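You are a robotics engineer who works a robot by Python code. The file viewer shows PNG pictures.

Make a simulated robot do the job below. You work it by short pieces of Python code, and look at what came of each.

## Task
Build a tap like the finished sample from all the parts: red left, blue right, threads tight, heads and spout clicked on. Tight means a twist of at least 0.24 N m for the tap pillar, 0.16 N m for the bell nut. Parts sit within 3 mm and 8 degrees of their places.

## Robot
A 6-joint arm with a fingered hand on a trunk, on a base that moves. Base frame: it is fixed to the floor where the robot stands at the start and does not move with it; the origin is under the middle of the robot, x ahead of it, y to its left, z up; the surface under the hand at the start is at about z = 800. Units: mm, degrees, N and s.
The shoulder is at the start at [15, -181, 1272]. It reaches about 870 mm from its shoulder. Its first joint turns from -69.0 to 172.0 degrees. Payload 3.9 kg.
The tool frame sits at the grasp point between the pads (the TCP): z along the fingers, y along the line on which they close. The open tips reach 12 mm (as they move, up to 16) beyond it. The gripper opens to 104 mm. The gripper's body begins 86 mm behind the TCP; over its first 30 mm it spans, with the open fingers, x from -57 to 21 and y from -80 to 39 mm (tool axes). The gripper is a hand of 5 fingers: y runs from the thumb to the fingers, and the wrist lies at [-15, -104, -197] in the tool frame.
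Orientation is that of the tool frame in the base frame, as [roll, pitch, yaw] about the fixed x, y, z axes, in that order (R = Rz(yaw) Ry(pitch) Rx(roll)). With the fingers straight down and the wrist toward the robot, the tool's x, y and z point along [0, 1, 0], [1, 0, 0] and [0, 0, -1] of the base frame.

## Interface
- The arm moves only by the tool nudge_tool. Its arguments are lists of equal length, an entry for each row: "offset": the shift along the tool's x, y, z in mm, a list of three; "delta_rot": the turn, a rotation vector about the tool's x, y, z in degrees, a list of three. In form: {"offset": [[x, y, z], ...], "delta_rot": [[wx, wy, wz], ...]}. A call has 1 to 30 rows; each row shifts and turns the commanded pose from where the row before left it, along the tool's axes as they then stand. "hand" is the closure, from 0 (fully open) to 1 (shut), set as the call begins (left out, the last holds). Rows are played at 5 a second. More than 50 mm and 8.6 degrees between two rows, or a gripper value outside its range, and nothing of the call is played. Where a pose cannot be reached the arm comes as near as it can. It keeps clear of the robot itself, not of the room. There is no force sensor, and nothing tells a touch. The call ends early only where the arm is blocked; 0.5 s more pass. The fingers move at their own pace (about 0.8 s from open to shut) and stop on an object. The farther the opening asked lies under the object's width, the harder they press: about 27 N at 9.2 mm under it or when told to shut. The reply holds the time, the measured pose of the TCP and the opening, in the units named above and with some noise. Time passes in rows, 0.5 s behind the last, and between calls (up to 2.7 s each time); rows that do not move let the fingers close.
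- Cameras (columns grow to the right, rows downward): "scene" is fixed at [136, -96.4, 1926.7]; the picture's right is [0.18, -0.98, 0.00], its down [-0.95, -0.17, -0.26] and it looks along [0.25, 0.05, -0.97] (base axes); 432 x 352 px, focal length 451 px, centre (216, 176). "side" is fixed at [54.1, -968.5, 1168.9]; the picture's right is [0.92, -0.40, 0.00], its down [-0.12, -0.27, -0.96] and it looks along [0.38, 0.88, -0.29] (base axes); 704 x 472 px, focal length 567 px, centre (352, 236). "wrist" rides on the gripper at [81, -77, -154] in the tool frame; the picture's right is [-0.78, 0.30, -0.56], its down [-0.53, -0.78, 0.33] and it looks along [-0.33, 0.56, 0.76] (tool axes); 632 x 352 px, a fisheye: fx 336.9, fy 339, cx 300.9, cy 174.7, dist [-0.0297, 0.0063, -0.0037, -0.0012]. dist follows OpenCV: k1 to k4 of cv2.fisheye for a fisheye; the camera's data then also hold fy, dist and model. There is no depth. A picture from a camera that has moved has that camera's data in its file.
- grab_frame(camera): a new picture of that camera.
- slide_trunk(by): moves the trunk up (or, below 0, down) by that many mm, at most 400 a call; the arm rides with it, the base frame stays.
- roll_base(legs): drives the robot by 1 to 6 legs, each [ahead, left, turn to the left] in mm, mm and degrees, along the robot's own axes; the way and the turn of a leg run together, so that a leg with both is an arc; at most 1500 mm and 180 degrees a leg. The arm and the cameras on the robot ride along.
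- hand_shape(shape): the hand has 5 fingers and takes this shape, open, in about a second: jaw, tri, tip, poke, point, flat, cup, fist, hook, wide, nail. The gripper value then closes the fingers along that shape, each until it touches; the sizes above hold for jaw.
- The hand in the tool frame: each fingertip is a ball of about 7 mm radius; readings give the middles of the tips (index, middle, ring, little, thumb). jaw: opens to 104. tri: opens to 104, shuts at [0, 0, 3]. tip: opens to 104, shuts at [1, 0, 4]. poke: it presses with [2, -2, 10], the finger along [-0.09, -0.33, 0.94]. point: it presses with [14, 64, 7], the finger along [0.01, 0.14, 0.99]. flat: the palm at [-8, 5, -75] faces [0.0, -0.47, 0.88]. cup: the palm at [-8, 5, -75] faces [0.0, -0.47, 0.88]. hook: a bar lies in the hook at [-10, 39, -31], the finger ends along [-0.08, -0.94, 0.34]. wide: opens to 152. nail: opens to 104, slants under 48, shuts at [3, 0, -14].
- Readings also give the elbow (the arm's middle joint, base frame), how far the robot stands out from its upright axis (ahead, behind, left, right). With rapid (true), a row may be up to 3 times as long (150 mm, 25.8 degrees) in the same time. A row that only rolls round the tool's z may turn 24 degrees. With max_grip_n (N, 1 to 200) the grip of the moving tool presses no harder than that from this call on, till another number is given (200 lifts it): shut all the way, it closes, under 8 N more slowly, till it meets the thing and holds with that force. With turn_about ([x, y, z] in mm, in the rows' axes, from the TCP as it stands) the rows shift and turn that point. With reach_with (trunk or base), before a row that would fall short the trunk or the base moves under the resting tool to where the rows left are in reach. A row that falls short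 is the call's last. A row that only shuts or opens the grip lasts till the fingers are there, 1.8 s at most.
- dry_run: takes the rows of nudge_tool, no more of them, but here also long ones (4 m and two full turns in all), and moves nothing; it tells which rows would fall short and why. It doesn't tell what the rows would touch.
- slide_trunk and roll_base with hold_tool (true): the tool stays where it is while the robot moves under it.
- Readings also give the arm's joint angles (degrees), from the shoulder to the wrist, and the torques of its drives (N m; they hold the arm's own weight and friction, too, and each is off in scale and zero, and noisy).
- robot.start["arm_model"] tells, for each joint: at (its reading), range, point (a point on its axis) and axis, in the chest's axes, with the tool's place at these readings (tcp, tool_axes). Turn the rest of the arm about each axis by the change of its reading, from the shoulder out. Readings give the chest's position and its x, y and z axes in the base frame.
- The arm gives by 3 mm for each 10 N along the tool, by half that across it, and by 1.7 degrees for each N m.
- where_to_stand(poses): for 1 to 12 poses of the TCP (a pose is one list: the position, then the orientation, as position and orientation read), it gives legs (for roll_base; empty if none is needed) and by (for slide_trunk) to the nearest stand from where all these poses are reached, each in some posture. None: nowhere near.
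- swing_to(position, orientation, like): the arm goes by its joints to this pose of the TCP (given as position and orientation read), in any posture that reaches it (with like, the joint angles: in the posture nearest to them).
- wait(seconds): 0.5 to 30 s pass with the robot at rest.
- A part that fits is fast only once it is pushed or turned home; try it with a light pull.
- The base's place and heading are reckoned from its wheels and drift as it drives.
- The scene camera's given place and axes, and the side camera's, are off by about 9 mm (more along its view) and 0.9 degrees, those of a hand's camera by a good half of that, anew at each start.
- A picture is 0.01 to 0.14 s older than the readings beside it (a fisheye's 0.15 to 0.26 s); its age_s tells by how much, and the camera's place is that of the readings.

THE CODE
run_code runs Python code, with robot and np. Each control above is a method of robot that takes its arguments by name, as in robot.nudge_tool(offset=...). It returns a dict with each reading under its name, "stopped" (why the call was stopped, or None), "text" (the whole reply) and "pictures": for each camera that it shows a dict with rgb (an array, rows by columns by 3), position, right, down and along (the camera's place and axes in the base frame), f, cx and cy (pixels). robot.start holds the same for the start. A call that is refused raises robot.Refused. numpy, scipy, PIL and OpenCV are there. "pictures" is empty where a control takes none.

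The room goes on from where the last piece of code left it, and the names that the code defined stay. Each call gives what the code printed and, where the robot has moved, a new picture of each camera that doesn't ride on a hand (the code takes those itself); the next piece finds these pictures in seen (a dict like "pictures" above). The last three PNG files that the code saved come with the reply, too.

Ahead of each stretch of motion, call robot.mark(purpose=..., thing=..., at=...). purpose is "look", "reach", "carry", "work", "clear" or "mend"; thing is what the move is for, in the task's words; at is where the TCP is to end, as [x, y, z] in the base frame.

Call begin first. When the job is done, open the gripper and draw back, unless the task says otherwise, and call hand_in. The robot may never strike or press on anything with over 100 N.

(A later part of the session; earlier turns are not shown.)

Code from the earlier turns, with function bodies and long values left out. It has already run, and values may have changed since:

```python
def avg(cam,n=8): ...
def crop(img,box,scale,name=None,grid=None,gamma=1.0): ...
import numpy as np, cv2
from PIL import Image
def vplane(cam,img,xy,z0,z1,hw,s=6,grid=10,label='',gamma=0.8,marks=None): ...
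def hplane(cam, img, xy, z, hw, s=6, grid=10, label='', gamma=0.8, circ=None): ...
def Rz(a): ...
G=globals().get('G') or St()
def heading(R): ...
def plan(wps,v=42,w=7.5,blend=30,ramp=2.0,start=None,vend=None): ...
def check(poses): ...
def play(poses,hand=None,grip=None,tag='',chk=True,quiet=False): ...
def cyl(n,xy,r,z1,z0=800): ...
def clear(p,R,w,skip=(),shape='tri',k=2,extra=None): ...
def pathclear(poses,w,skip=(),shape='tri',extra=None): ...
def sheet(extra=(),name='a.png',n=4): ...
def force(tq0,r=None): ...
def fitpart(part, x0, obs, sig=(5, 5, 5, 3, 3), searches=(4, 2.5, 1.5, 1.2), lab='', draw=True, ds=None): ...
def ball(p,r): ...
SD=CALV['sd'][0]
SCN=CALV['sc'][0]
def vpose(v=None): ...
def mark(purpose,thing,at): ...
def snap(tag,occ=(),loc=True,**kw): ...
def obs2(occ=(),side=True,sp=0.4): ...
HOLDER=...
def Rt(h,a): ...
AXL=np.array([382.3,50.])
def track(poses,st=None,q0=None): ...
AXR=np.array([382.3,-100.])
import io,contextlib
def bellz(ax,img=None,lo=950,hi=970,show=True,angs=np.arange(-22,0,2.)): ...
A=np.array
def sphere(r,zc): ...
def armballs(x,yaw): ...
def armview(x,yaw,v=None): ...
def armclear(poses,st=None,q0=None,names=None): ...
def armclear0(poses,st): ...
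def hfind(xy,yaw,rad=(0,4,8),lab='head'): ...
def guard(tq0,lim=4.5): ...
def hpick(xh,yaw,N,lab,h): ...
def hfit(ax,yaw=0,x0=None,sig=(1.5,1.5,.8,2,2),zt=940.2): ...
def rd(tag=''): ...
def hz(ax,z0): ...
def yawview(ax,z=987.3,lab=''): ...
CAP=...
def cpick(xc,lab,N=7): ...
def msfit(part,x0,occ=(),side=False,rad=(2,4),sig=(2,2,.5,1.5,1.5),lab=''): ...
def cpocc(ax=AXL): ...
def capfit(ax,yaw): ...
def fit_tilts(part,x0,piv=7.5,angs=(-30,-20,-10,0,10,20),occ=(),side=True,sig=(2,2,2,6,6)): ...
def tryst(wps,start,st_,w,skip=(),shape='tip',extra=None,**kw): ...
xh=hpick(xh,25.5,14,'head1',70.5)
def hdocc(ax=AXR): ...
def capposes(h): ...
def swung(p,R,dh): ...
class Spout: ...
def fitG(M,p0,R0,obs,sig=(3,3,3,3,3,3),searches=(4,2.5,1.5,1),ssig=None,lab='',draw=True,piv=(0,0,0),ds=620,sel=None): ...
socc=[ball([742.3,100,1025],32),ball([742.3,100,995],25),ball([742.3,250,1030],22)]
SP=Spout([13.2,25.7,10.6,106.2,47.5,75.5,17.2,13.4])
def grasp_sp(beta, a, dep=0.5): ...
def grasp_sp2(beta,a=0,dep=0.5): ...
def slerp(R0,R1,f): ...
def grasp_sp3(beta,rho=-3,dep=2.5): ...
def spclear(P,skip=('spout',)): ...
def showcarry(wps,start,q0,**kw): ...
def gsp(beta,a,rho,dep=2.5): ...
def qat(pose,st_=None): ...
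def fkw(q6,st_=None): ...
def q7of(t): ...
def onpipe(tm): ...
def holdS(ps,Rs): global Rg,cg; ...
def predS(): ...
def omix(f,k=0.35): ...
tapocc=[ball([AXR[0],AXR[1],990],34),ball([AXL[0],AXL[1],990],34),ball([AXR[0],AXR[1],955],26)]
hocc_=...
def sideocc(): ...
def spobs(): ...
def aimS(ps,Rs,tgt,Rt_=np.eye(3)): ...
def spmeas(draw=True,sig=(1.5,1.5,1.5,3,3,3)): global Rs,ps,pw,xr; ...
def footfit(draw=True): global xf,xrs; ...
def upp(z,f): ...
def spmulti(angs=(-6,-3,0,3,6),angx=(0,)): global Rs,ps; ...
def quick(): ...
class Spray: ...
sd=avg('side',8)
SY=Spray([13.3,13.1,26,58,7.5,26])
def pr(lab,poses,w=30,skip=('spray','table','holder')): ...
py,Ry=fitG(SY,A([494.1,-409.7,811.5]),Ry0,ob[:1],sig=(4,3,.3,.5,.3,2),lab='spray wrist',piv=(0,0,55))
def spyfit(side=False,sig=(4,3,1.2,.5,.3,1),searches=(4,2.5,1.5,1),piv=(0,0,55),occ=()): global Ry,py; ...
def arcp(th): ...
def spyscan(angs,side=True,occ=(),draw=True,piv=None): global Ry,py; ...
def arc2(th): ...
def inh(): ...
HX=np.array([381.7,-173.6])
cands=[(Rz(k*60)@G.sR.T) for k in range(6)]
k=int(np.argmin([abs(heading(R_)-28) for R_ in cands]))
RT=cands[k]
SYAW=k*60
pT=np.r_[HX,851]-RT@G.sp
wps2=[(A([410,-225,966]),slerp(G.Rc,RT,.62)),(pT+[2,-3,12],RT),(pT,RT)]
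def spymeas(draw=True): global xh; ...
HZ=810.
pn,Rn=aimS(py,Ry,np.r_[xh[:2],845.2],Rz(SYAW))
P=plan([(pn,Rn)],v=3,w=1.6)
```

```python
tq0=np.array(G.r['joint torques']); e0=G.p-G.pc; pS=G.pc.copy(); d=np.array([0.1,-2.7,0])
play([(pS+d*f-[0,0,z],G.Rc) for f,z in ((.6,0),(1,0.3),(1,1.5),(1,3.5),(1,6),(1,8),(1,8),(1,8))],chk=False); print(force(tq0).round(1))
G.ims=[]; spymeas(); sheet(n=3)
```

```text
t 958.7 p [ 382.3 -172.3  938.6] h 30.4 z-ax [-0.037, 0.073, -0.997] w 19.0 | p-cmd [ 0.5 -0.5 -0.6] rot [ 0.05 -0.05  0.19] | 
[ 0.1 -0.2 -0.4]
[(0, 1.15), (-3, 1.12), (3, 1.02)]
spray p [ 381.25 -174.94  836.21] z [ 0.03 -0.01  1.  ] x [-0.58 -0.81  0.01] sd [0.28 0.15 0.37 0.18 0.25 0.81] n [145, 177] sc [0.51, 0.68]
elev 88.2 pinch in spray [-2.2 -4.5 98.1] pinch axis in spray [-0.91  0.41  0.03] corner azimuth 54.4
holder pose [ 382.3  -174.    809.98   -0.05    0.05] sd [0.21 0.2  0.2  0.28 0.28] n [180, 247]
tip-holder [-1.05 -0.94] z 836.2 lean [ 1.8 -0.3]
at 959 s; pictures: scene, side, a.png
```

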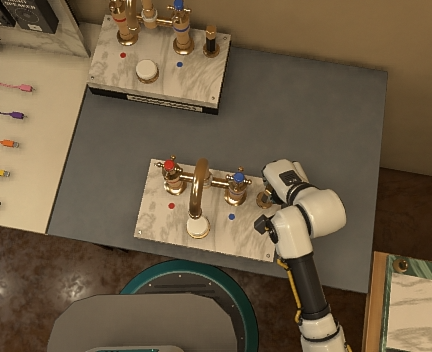

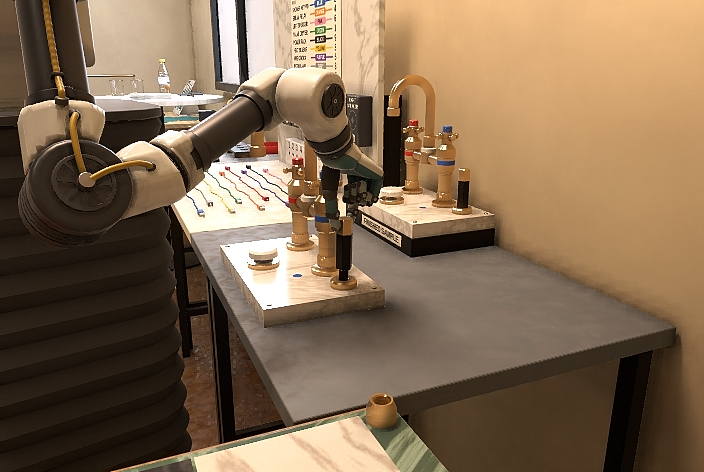

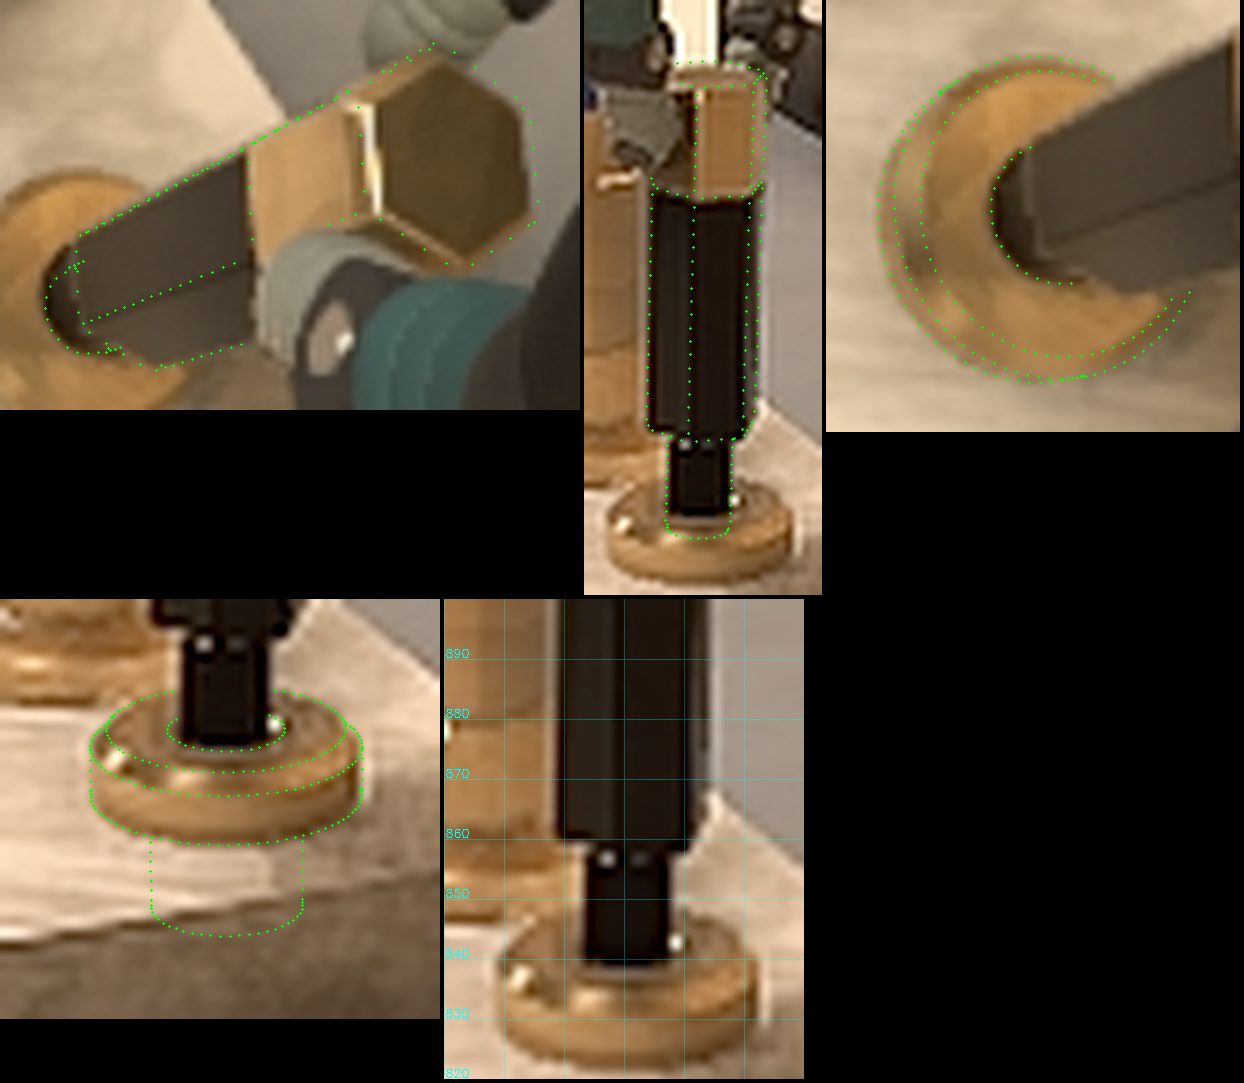

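```python
ax=np.r_[xh[:2],0]; pS=G.pc.copy(); RS=G.Rc.copy()
def dn(z,f): 
    d=Rz(4*f); return (ax+d@(pS-ax)+np.array([-1.4,0.9,0])*f-[0,0,z],d@RS)
play([dn(2.5,.2),dn(7,.5),dn(12,.8),dn(16.5,1),dn(19.5,1),dn(20.8,1),dn(20.8,1),dn(20.8,1)],chk=False); print('F',force(tq0).round(1),'give',(G.p-G.pc-e0).round(1))
hold_occ=[ball([HX[0],HX[1],826],19)]
def spyin(draw=True):
    global py,Ry
    py,Ry=fitG(SY,py,Ry,obs2((),True),sig=(2,2,3,3,3,6),lab='spray',piv=(0,0,60),searches=(4,2.5,1.5,1),draw=draw,sel=lambda L:L[:,2]>25)
    print('shoulder',(py+Ry[:,2]*26).round(1),'top',(py+Ry[:,2]*110).round(1),'lean',np.degrees(Ry[:2,2]).round(1),'corner az %.1f'%((np.degrees(np.arctan2(Ry[1,0],Ry[0,0]))+30)%60-30))
    G.ims.append(vplane(SD,G.sd['rgb'],HX,820,940,30,s=5))
snap('spray',[SY.balls(G.p+G.R@G.sp,G.R@G.sR)]+tapocc); p,R=vpose(); py,Ry=p+R@G.sp,R@G.sR
G.ims=[]; spyin(); sheet()
```

```text
t 960.4 p [ 380.1 -169.1  919.4] h 33.9 z-ax [-0.038, 0.073, -0.997] w 17.4 | p-cmd [-0.1  1.8  1. ] rot [ 0.17 -0.21 -0.33] | 
F [0.3 0.6 3.2] give [-0.9  0.4  1.6]
locate d [ 0.28 -1.92  0.21 -0.13 -0.02  0.05] n 142 e 0.11 sd [0.42 0.34 0.29]
tool W [ 381.19 -171.05  918.76] -cmd [ 1.  -0.1  0.4]
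spray p [ 381.2  -173.87  817.1 ] z [ 0.02 -0.    1.  ] x [-0.53 -0.85  0.01] sd [0.24 0.12 0.42 0.22 0.37 0.82] n [119, 140] sc [0.51, 0.51]
shoulder [ 381.7 -174.   843.1] top [ 383.5 -174.3  927.1] lean [ 1.2 -0.2] corner az -2.1
at 960 s; pictures: scene, side, a.png
```

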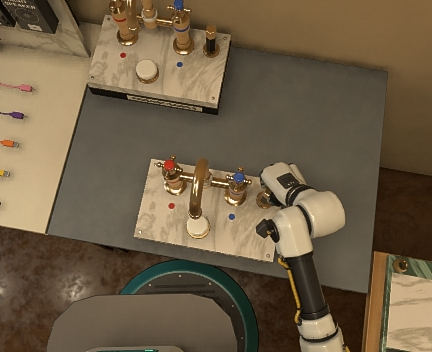

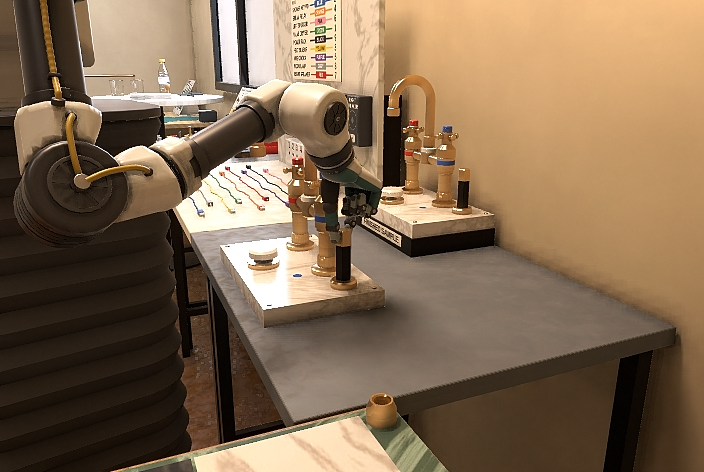

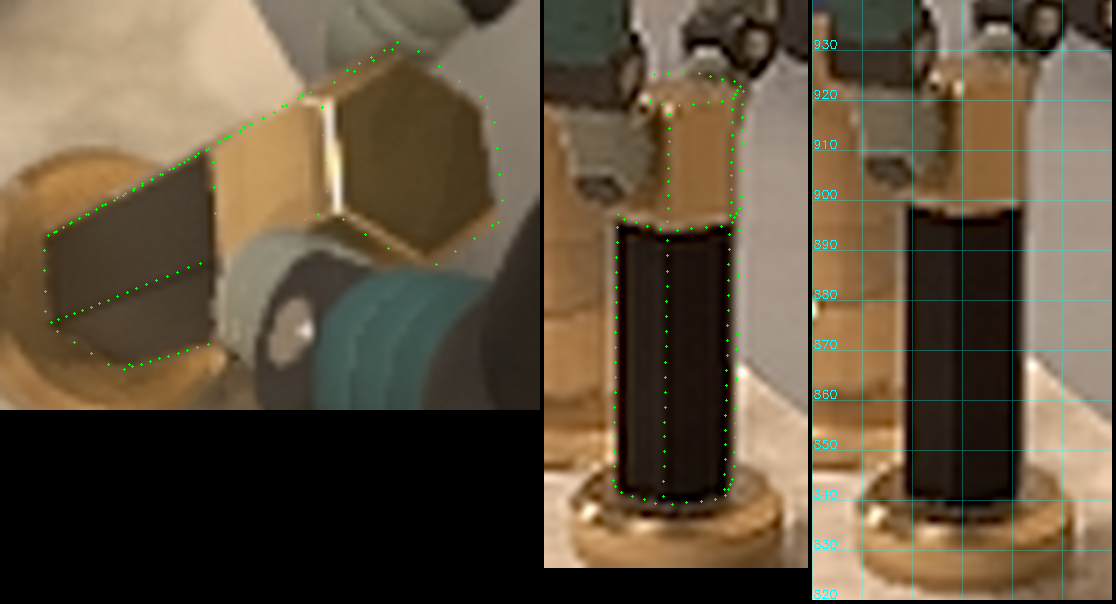

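```python
p1=G.pc.copy(); R1=G.Rc.copy(); pe=A([430,-290,985])
cyl('spray.i',HX,14,927,840)
mark('clear','spray',pe)
P=[(p1,R1)]*2+plan([(p1+[0,0,32],R1),(A([400,-215,970]),Rt(38,-5)),(pe,Rt(50,-5))],v=34,w=6,blend=14)
print(track(P)[:,7].round(),[clear(p,R,40,(),'tip',1)[0] for p,R in P],min(armclear(P))); txt=check(P); print(txt)
assert not txt and track(P)[:,7].min()>3
play(P+[P[-1]]*2,hand=1-42/104,chk=False)
snap('final',tapocc+[SY.balls(py,Ry),SP.balls(A([381.3,-24.6,952.1]),np.eye(3))])
G.ims=[]; spyin(); G.ims.append(G.v['rgb']); sheet()
```

```text
[18. 18. 17. 14. 16. 18.  9.  6.  5.] [(5.4, 'spray.i'), (5.4, 'spray.i'), (5.4, 'spray.i'), (15.6, 'spray.i'), (31.8, 'spray.i'), (53.9, 'spray.i'), (79.0, 'spray.i'), (99.7, 'spray.i'), (106.8, 'spray.i')] (122, 'headR.i', 18)
None
t 963.6 p [ 431.5 -289.5  984.6] h 49.8 z-ax [-0.068, 0.055, -0.996] w 41.0 | p-cmd [ 1.5  0.5 -0.4] rot [-0.08  0.06 -0.17] | 
locate d [ 0.71 -1.46  0.94 -0.07 -0.02  0.09] n 230 e 0.20 sd [0.57 0.37 0.46]
tool W [ 430.9  -290.88  984.9 ] -cmd [ 0.9 -0.9 -0.1]
spray p [ 381.36 -173.47  816.18] z [ 0.01 -0.    1.  ] x [-0.48 -0.88  0.01] sd [0.24 0.46 0.62 0.52 0.34 0.87] n [159, 156] sc [0.52, 0.55]
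shoulder [ 381.7 -173.5  842.2] top [ 383.  -173.6  926.2] lean [ 0.8 -0.1] corner az 1.2
at 964 s; pictures: scene, side, a.png
```

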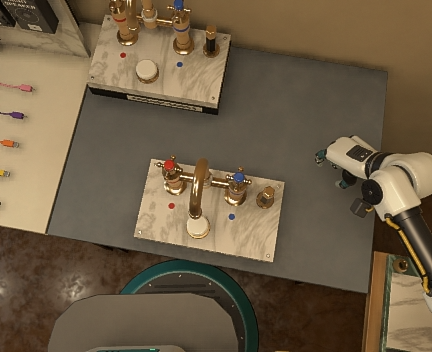

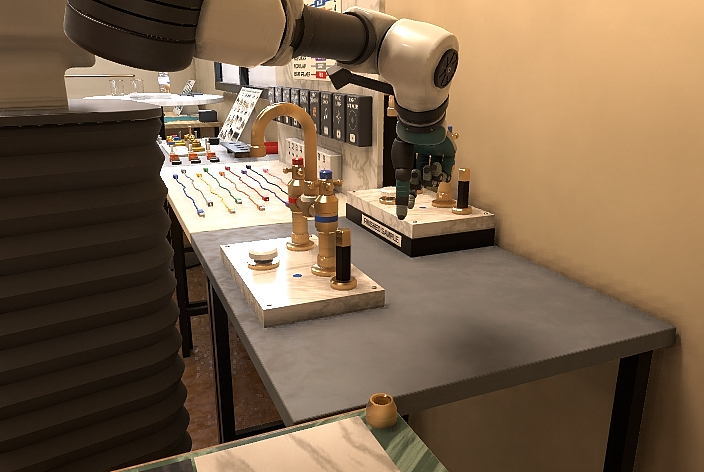

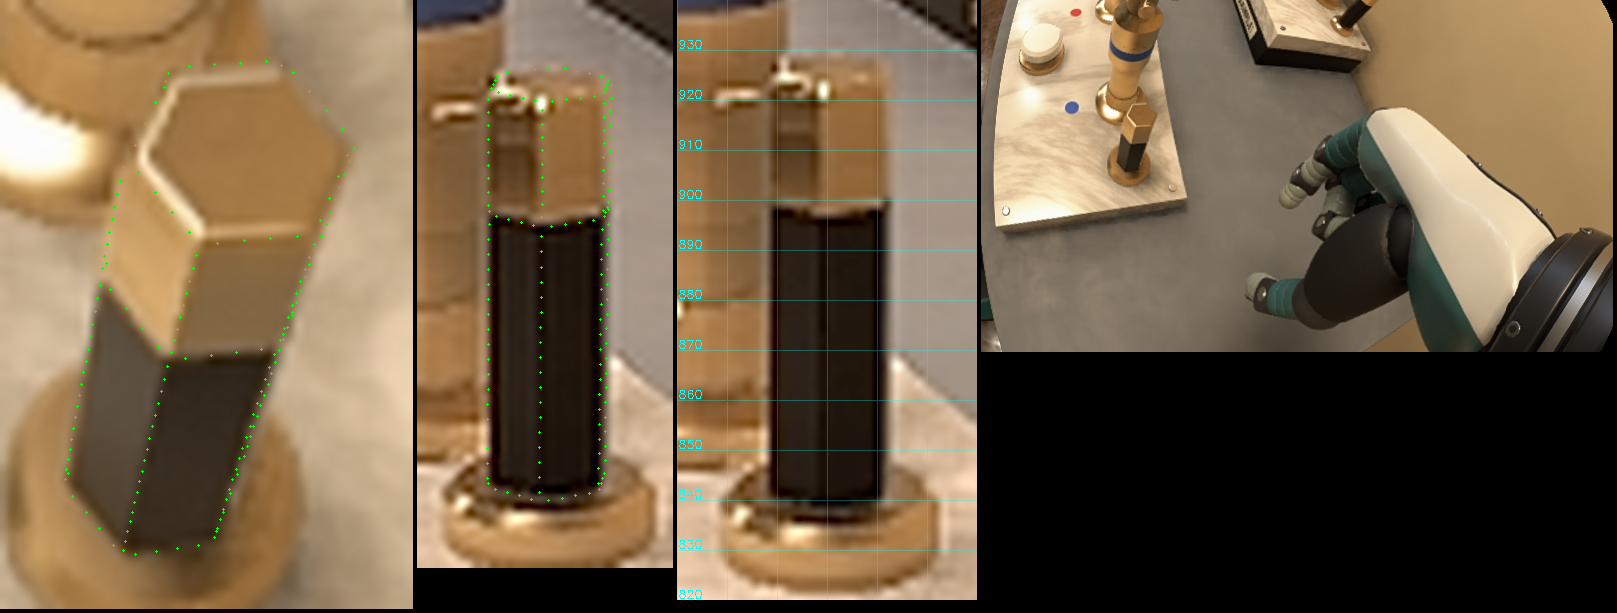

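```python
sdF=avg('side',12); scF=avg('scene',12); G.ims=[]
obF=[(SD,sdF['rgb'],hocc_,0.4),(SCN,scF['rgb'],[],0.4)]
ps,Rs=fitG(SP,A([381.3,-24.6,952.1]),np.eye(3),obF,sig=(2,2,2,2,2,4),lab='spout',searches=(3,1.5,1),draw=False)
print('lean',np.degrees(Rs[:2,2]).round(2),'yaw %.1f'%np.degrees(np.arctan2(Rs[1,0],Rs[0,0])))
ps2,Rs2=fitG(SP,A([742.3,175,992.2]),np.eye(3),[(SD,sd['rgb'],socc[:2],0.4),(SCN,scF['rgb'],[],0.4)],sig=(2,2,2,2,2,4),lab='sample spout',searches=(3,1.5,1),draw=False)
bellz(AXL,sdF['rgb'],show=False); bellz(AXR,sdF['rgb'],show=False)
for nm,ax in (('L',AXL),('R',AXR)):
    fitpart(CAP,np.r_[ax,995.5,0,0],[(SD,sdF['rgb'],[SP.balls(ps,Rs)],0.4),(SCN,scF['rgb'],[],0.4)],sig=(2,2,2,2,2),searches=(2.5,1.5,1),lab='cap '+nm,draw=False)
G.ims+=[vplane(SD,sdF['rgb'],(382.3,-25),815,1130,110,s=3),vplane(SD,sd['rgb'],(742.3,175),855,1170,110,s=3),hplane(SCN,scF['rgb'],(365,-40),986,125,s=3),hplane(SCN,scF['rgb'],(725,160),1026,125,s=3)]
sheet(n=2)
Image.fromarray(crop(scF['rgb'],(40,0,400,300),4)).save('b.png')
```

```text
spout p [381.51 -25.19 952.24] z [ 0. -0.  1.] x [ 1.    0.02 -0.  ] sd [0.35 0.5  0.31 0.26 0.23 0.28] n [279, 222] sc [0.68, 0.65]
lean [ 0.04 -0.21] yaw 0.9
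sample spout p [742.92 174.78 992.24] z [0.   0.01 1.  ] x [ 1.    0.01 -0.  ] sd [0.53 0.56 0.41 0.5  0.3  0.47] n [275, 181] sc [0.62, 0.61]
shoulder z 958.2 -> bottom 940.2 (grad 18.5)
shoulder z 958.2 -> bottom 940.2 (grad 17.8)
cap L pose [381.96  49.63 995.73  -0.47   0.12] sd [0.48 0.5  0.41 1.67 1.63] n [96, 109]
cap R pose [ 382.25 -100.14  996.04   -0.01    0.11] sd [0.44 0.47 0.33 1.5  1.58] n [95, 108]
at 964 s; pictures: a.png, b.png
```

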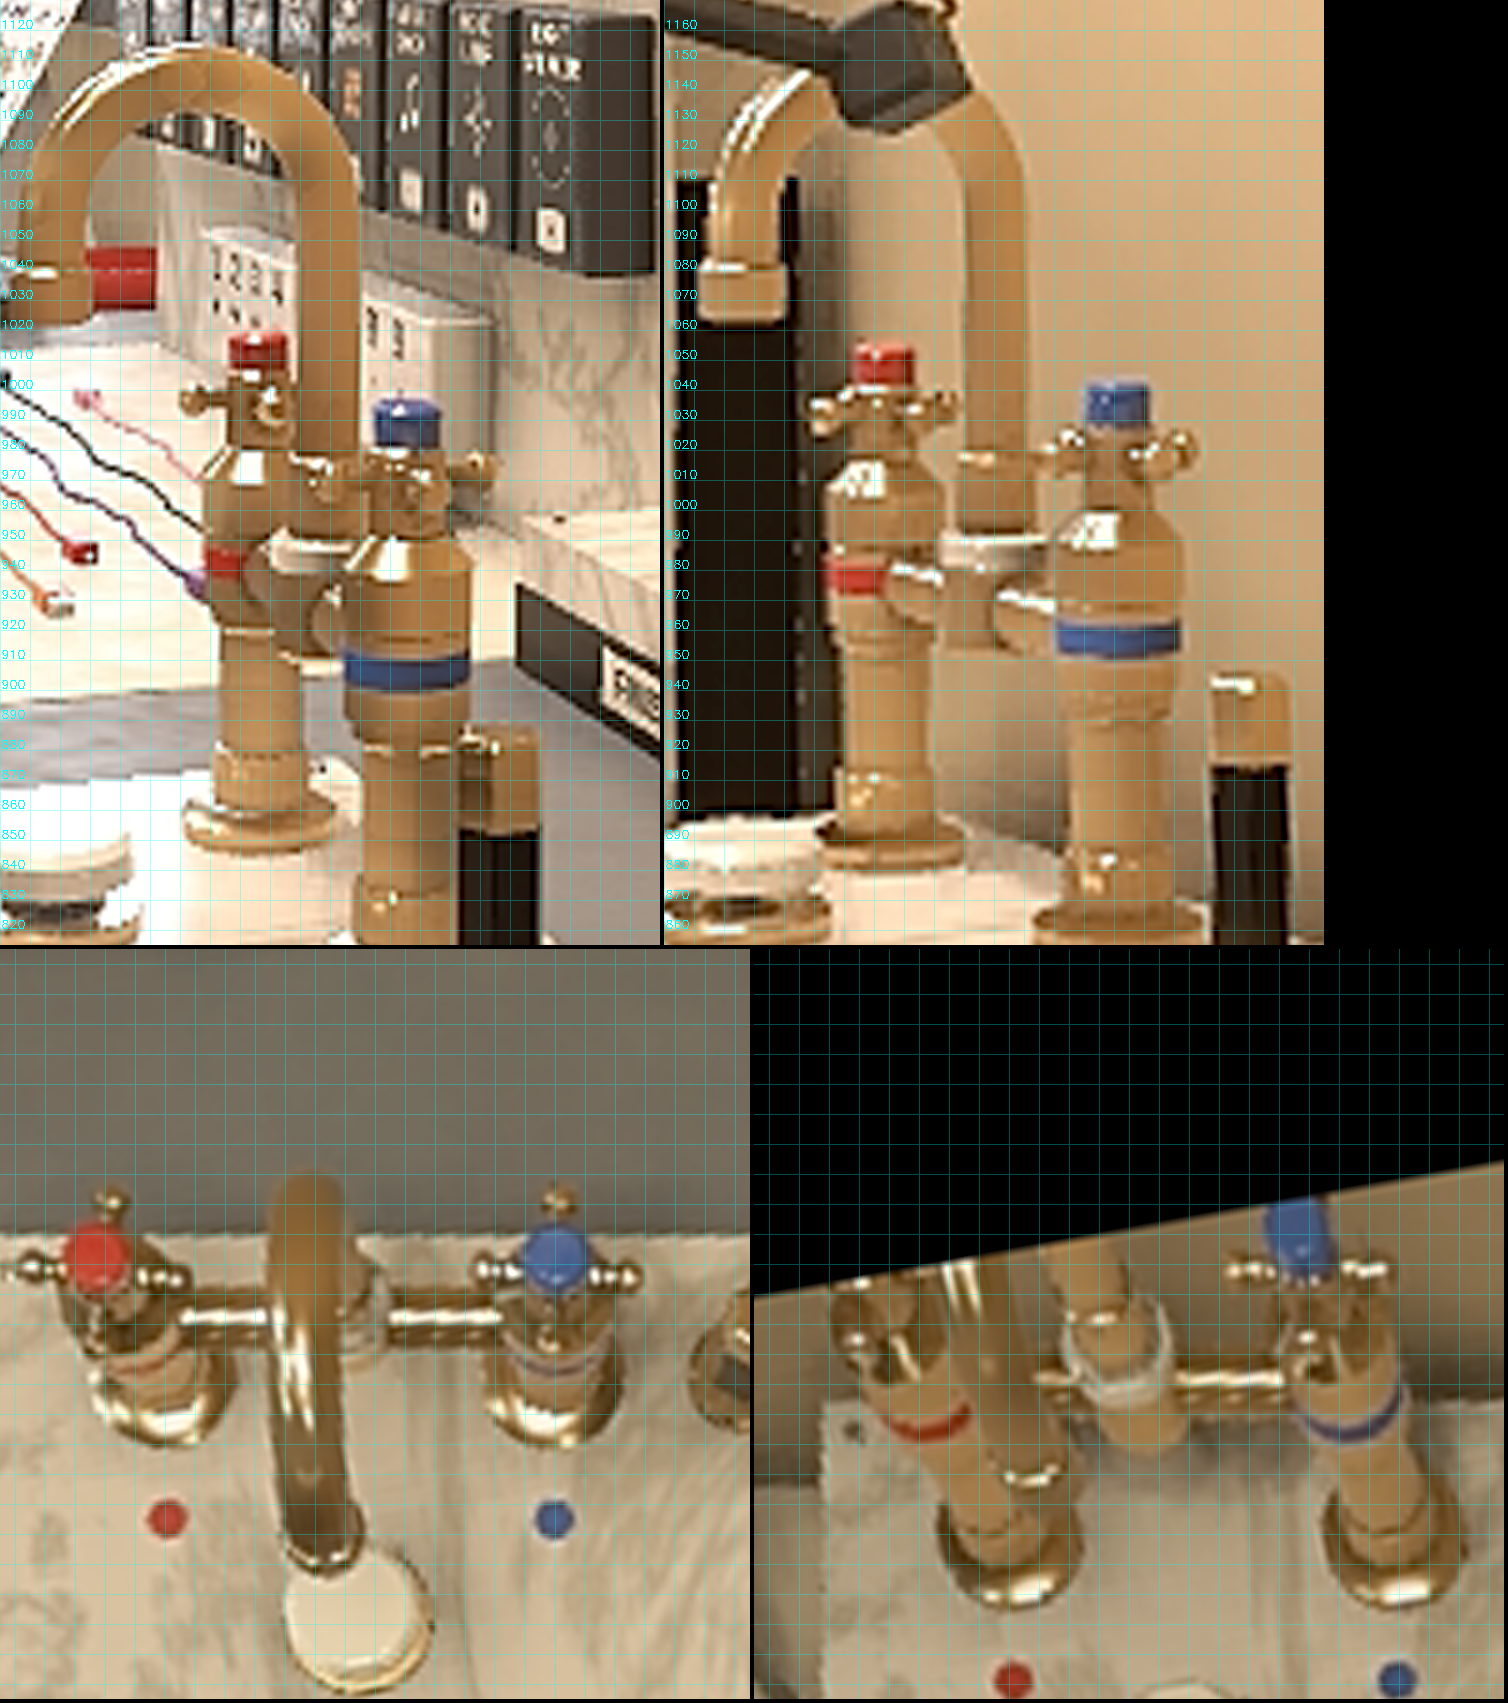

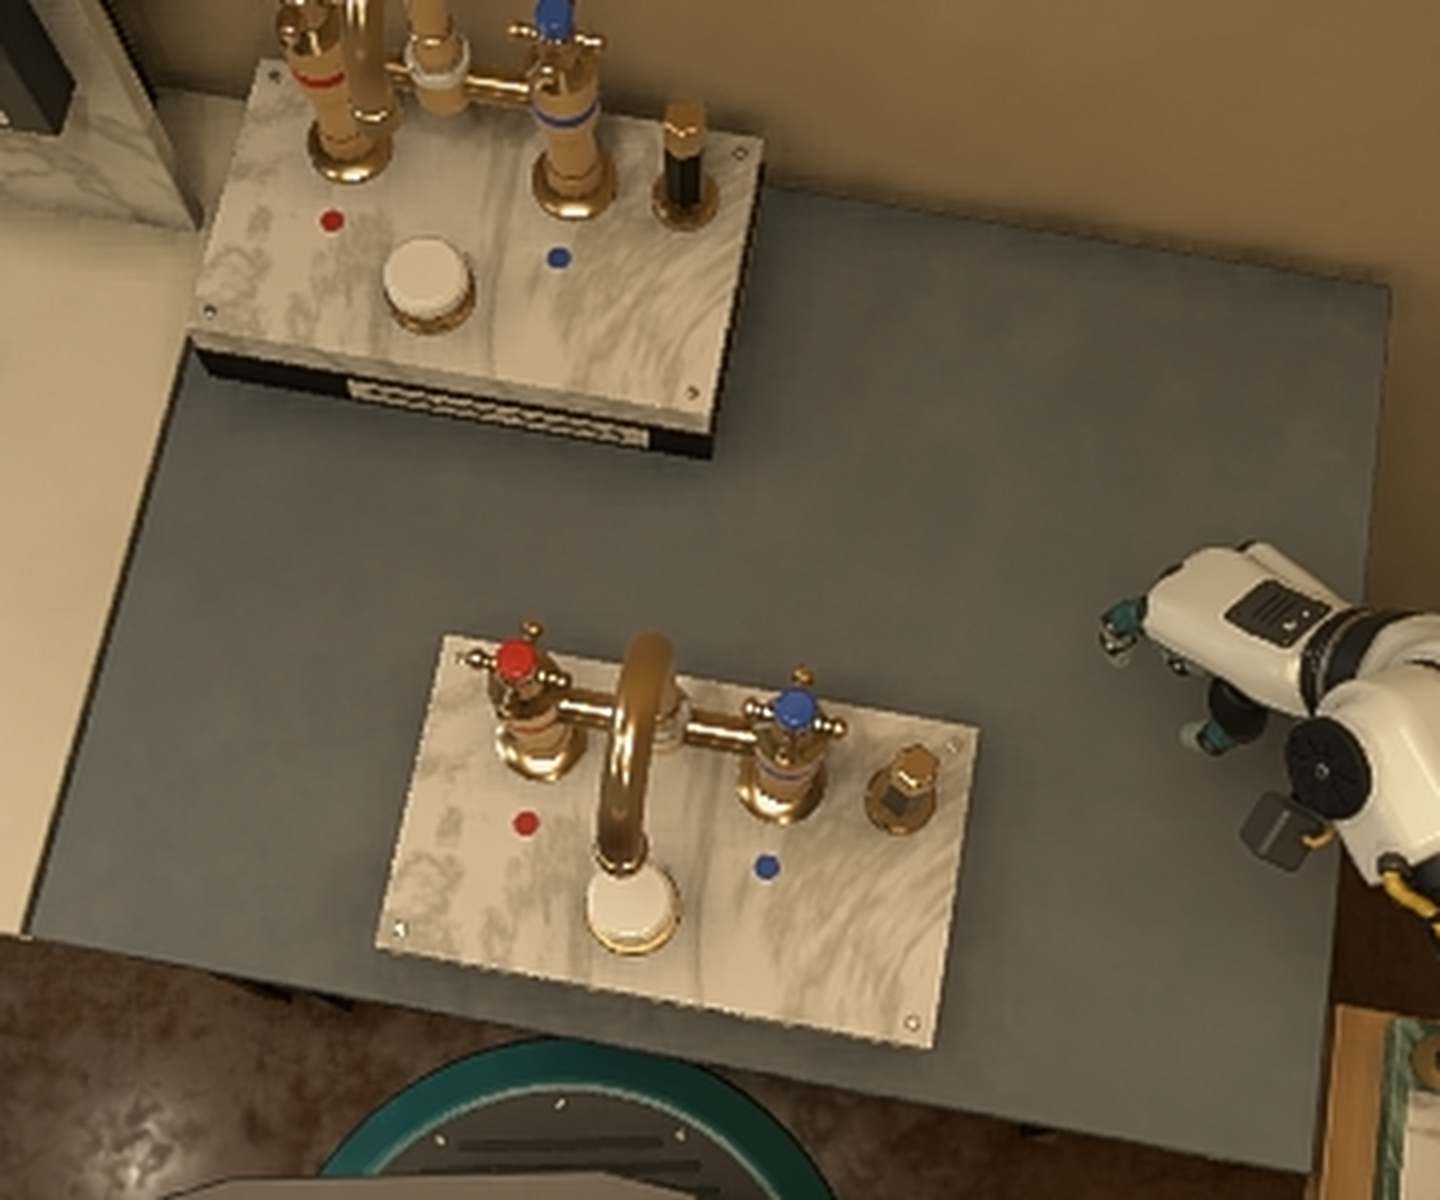

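```python
mark('clear','spray',G.pc)
print(clear(G.pc,G.Rc,104,(),'tip'))
play([(G.pc,G.Rc)]*2,hand=0.0,chk=False)
im=avg('side',6)['rgb']; bellz(AXL,im,show=False); bellz(AXR,im,show=False)
```

```text
[(103.1, 'spray.i'), (130.2, 'headR.i')]
t 969.0 p [ 431.5 -289.4  984.4] h 49.8 z-ax [-0.068, 0.052, -0.996] w 93.0 | p-cmd [ 1.5  0.6 -0.6] rot [-0.22  0.05 -0.17] | 
shoulder z 958.2 -> bottom 940.2 (grad 18.4)
shoulder z 958.2 -> bottom 940.2 (grad 17.8)
at 974 s; pictures: scene, side
```

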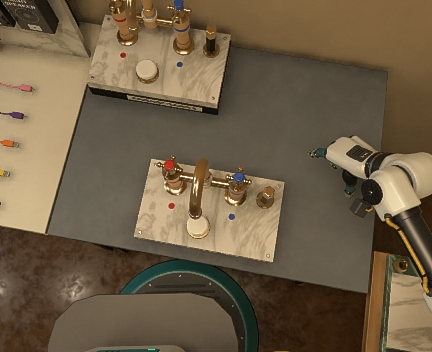

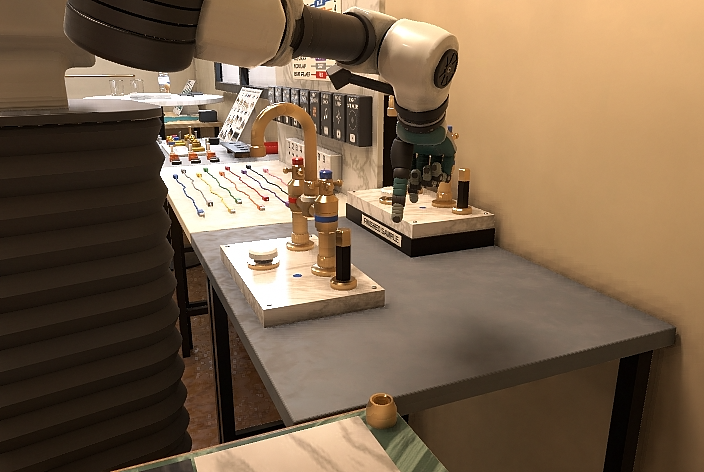

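Request:
hand_in()

```text
Handed in.
```

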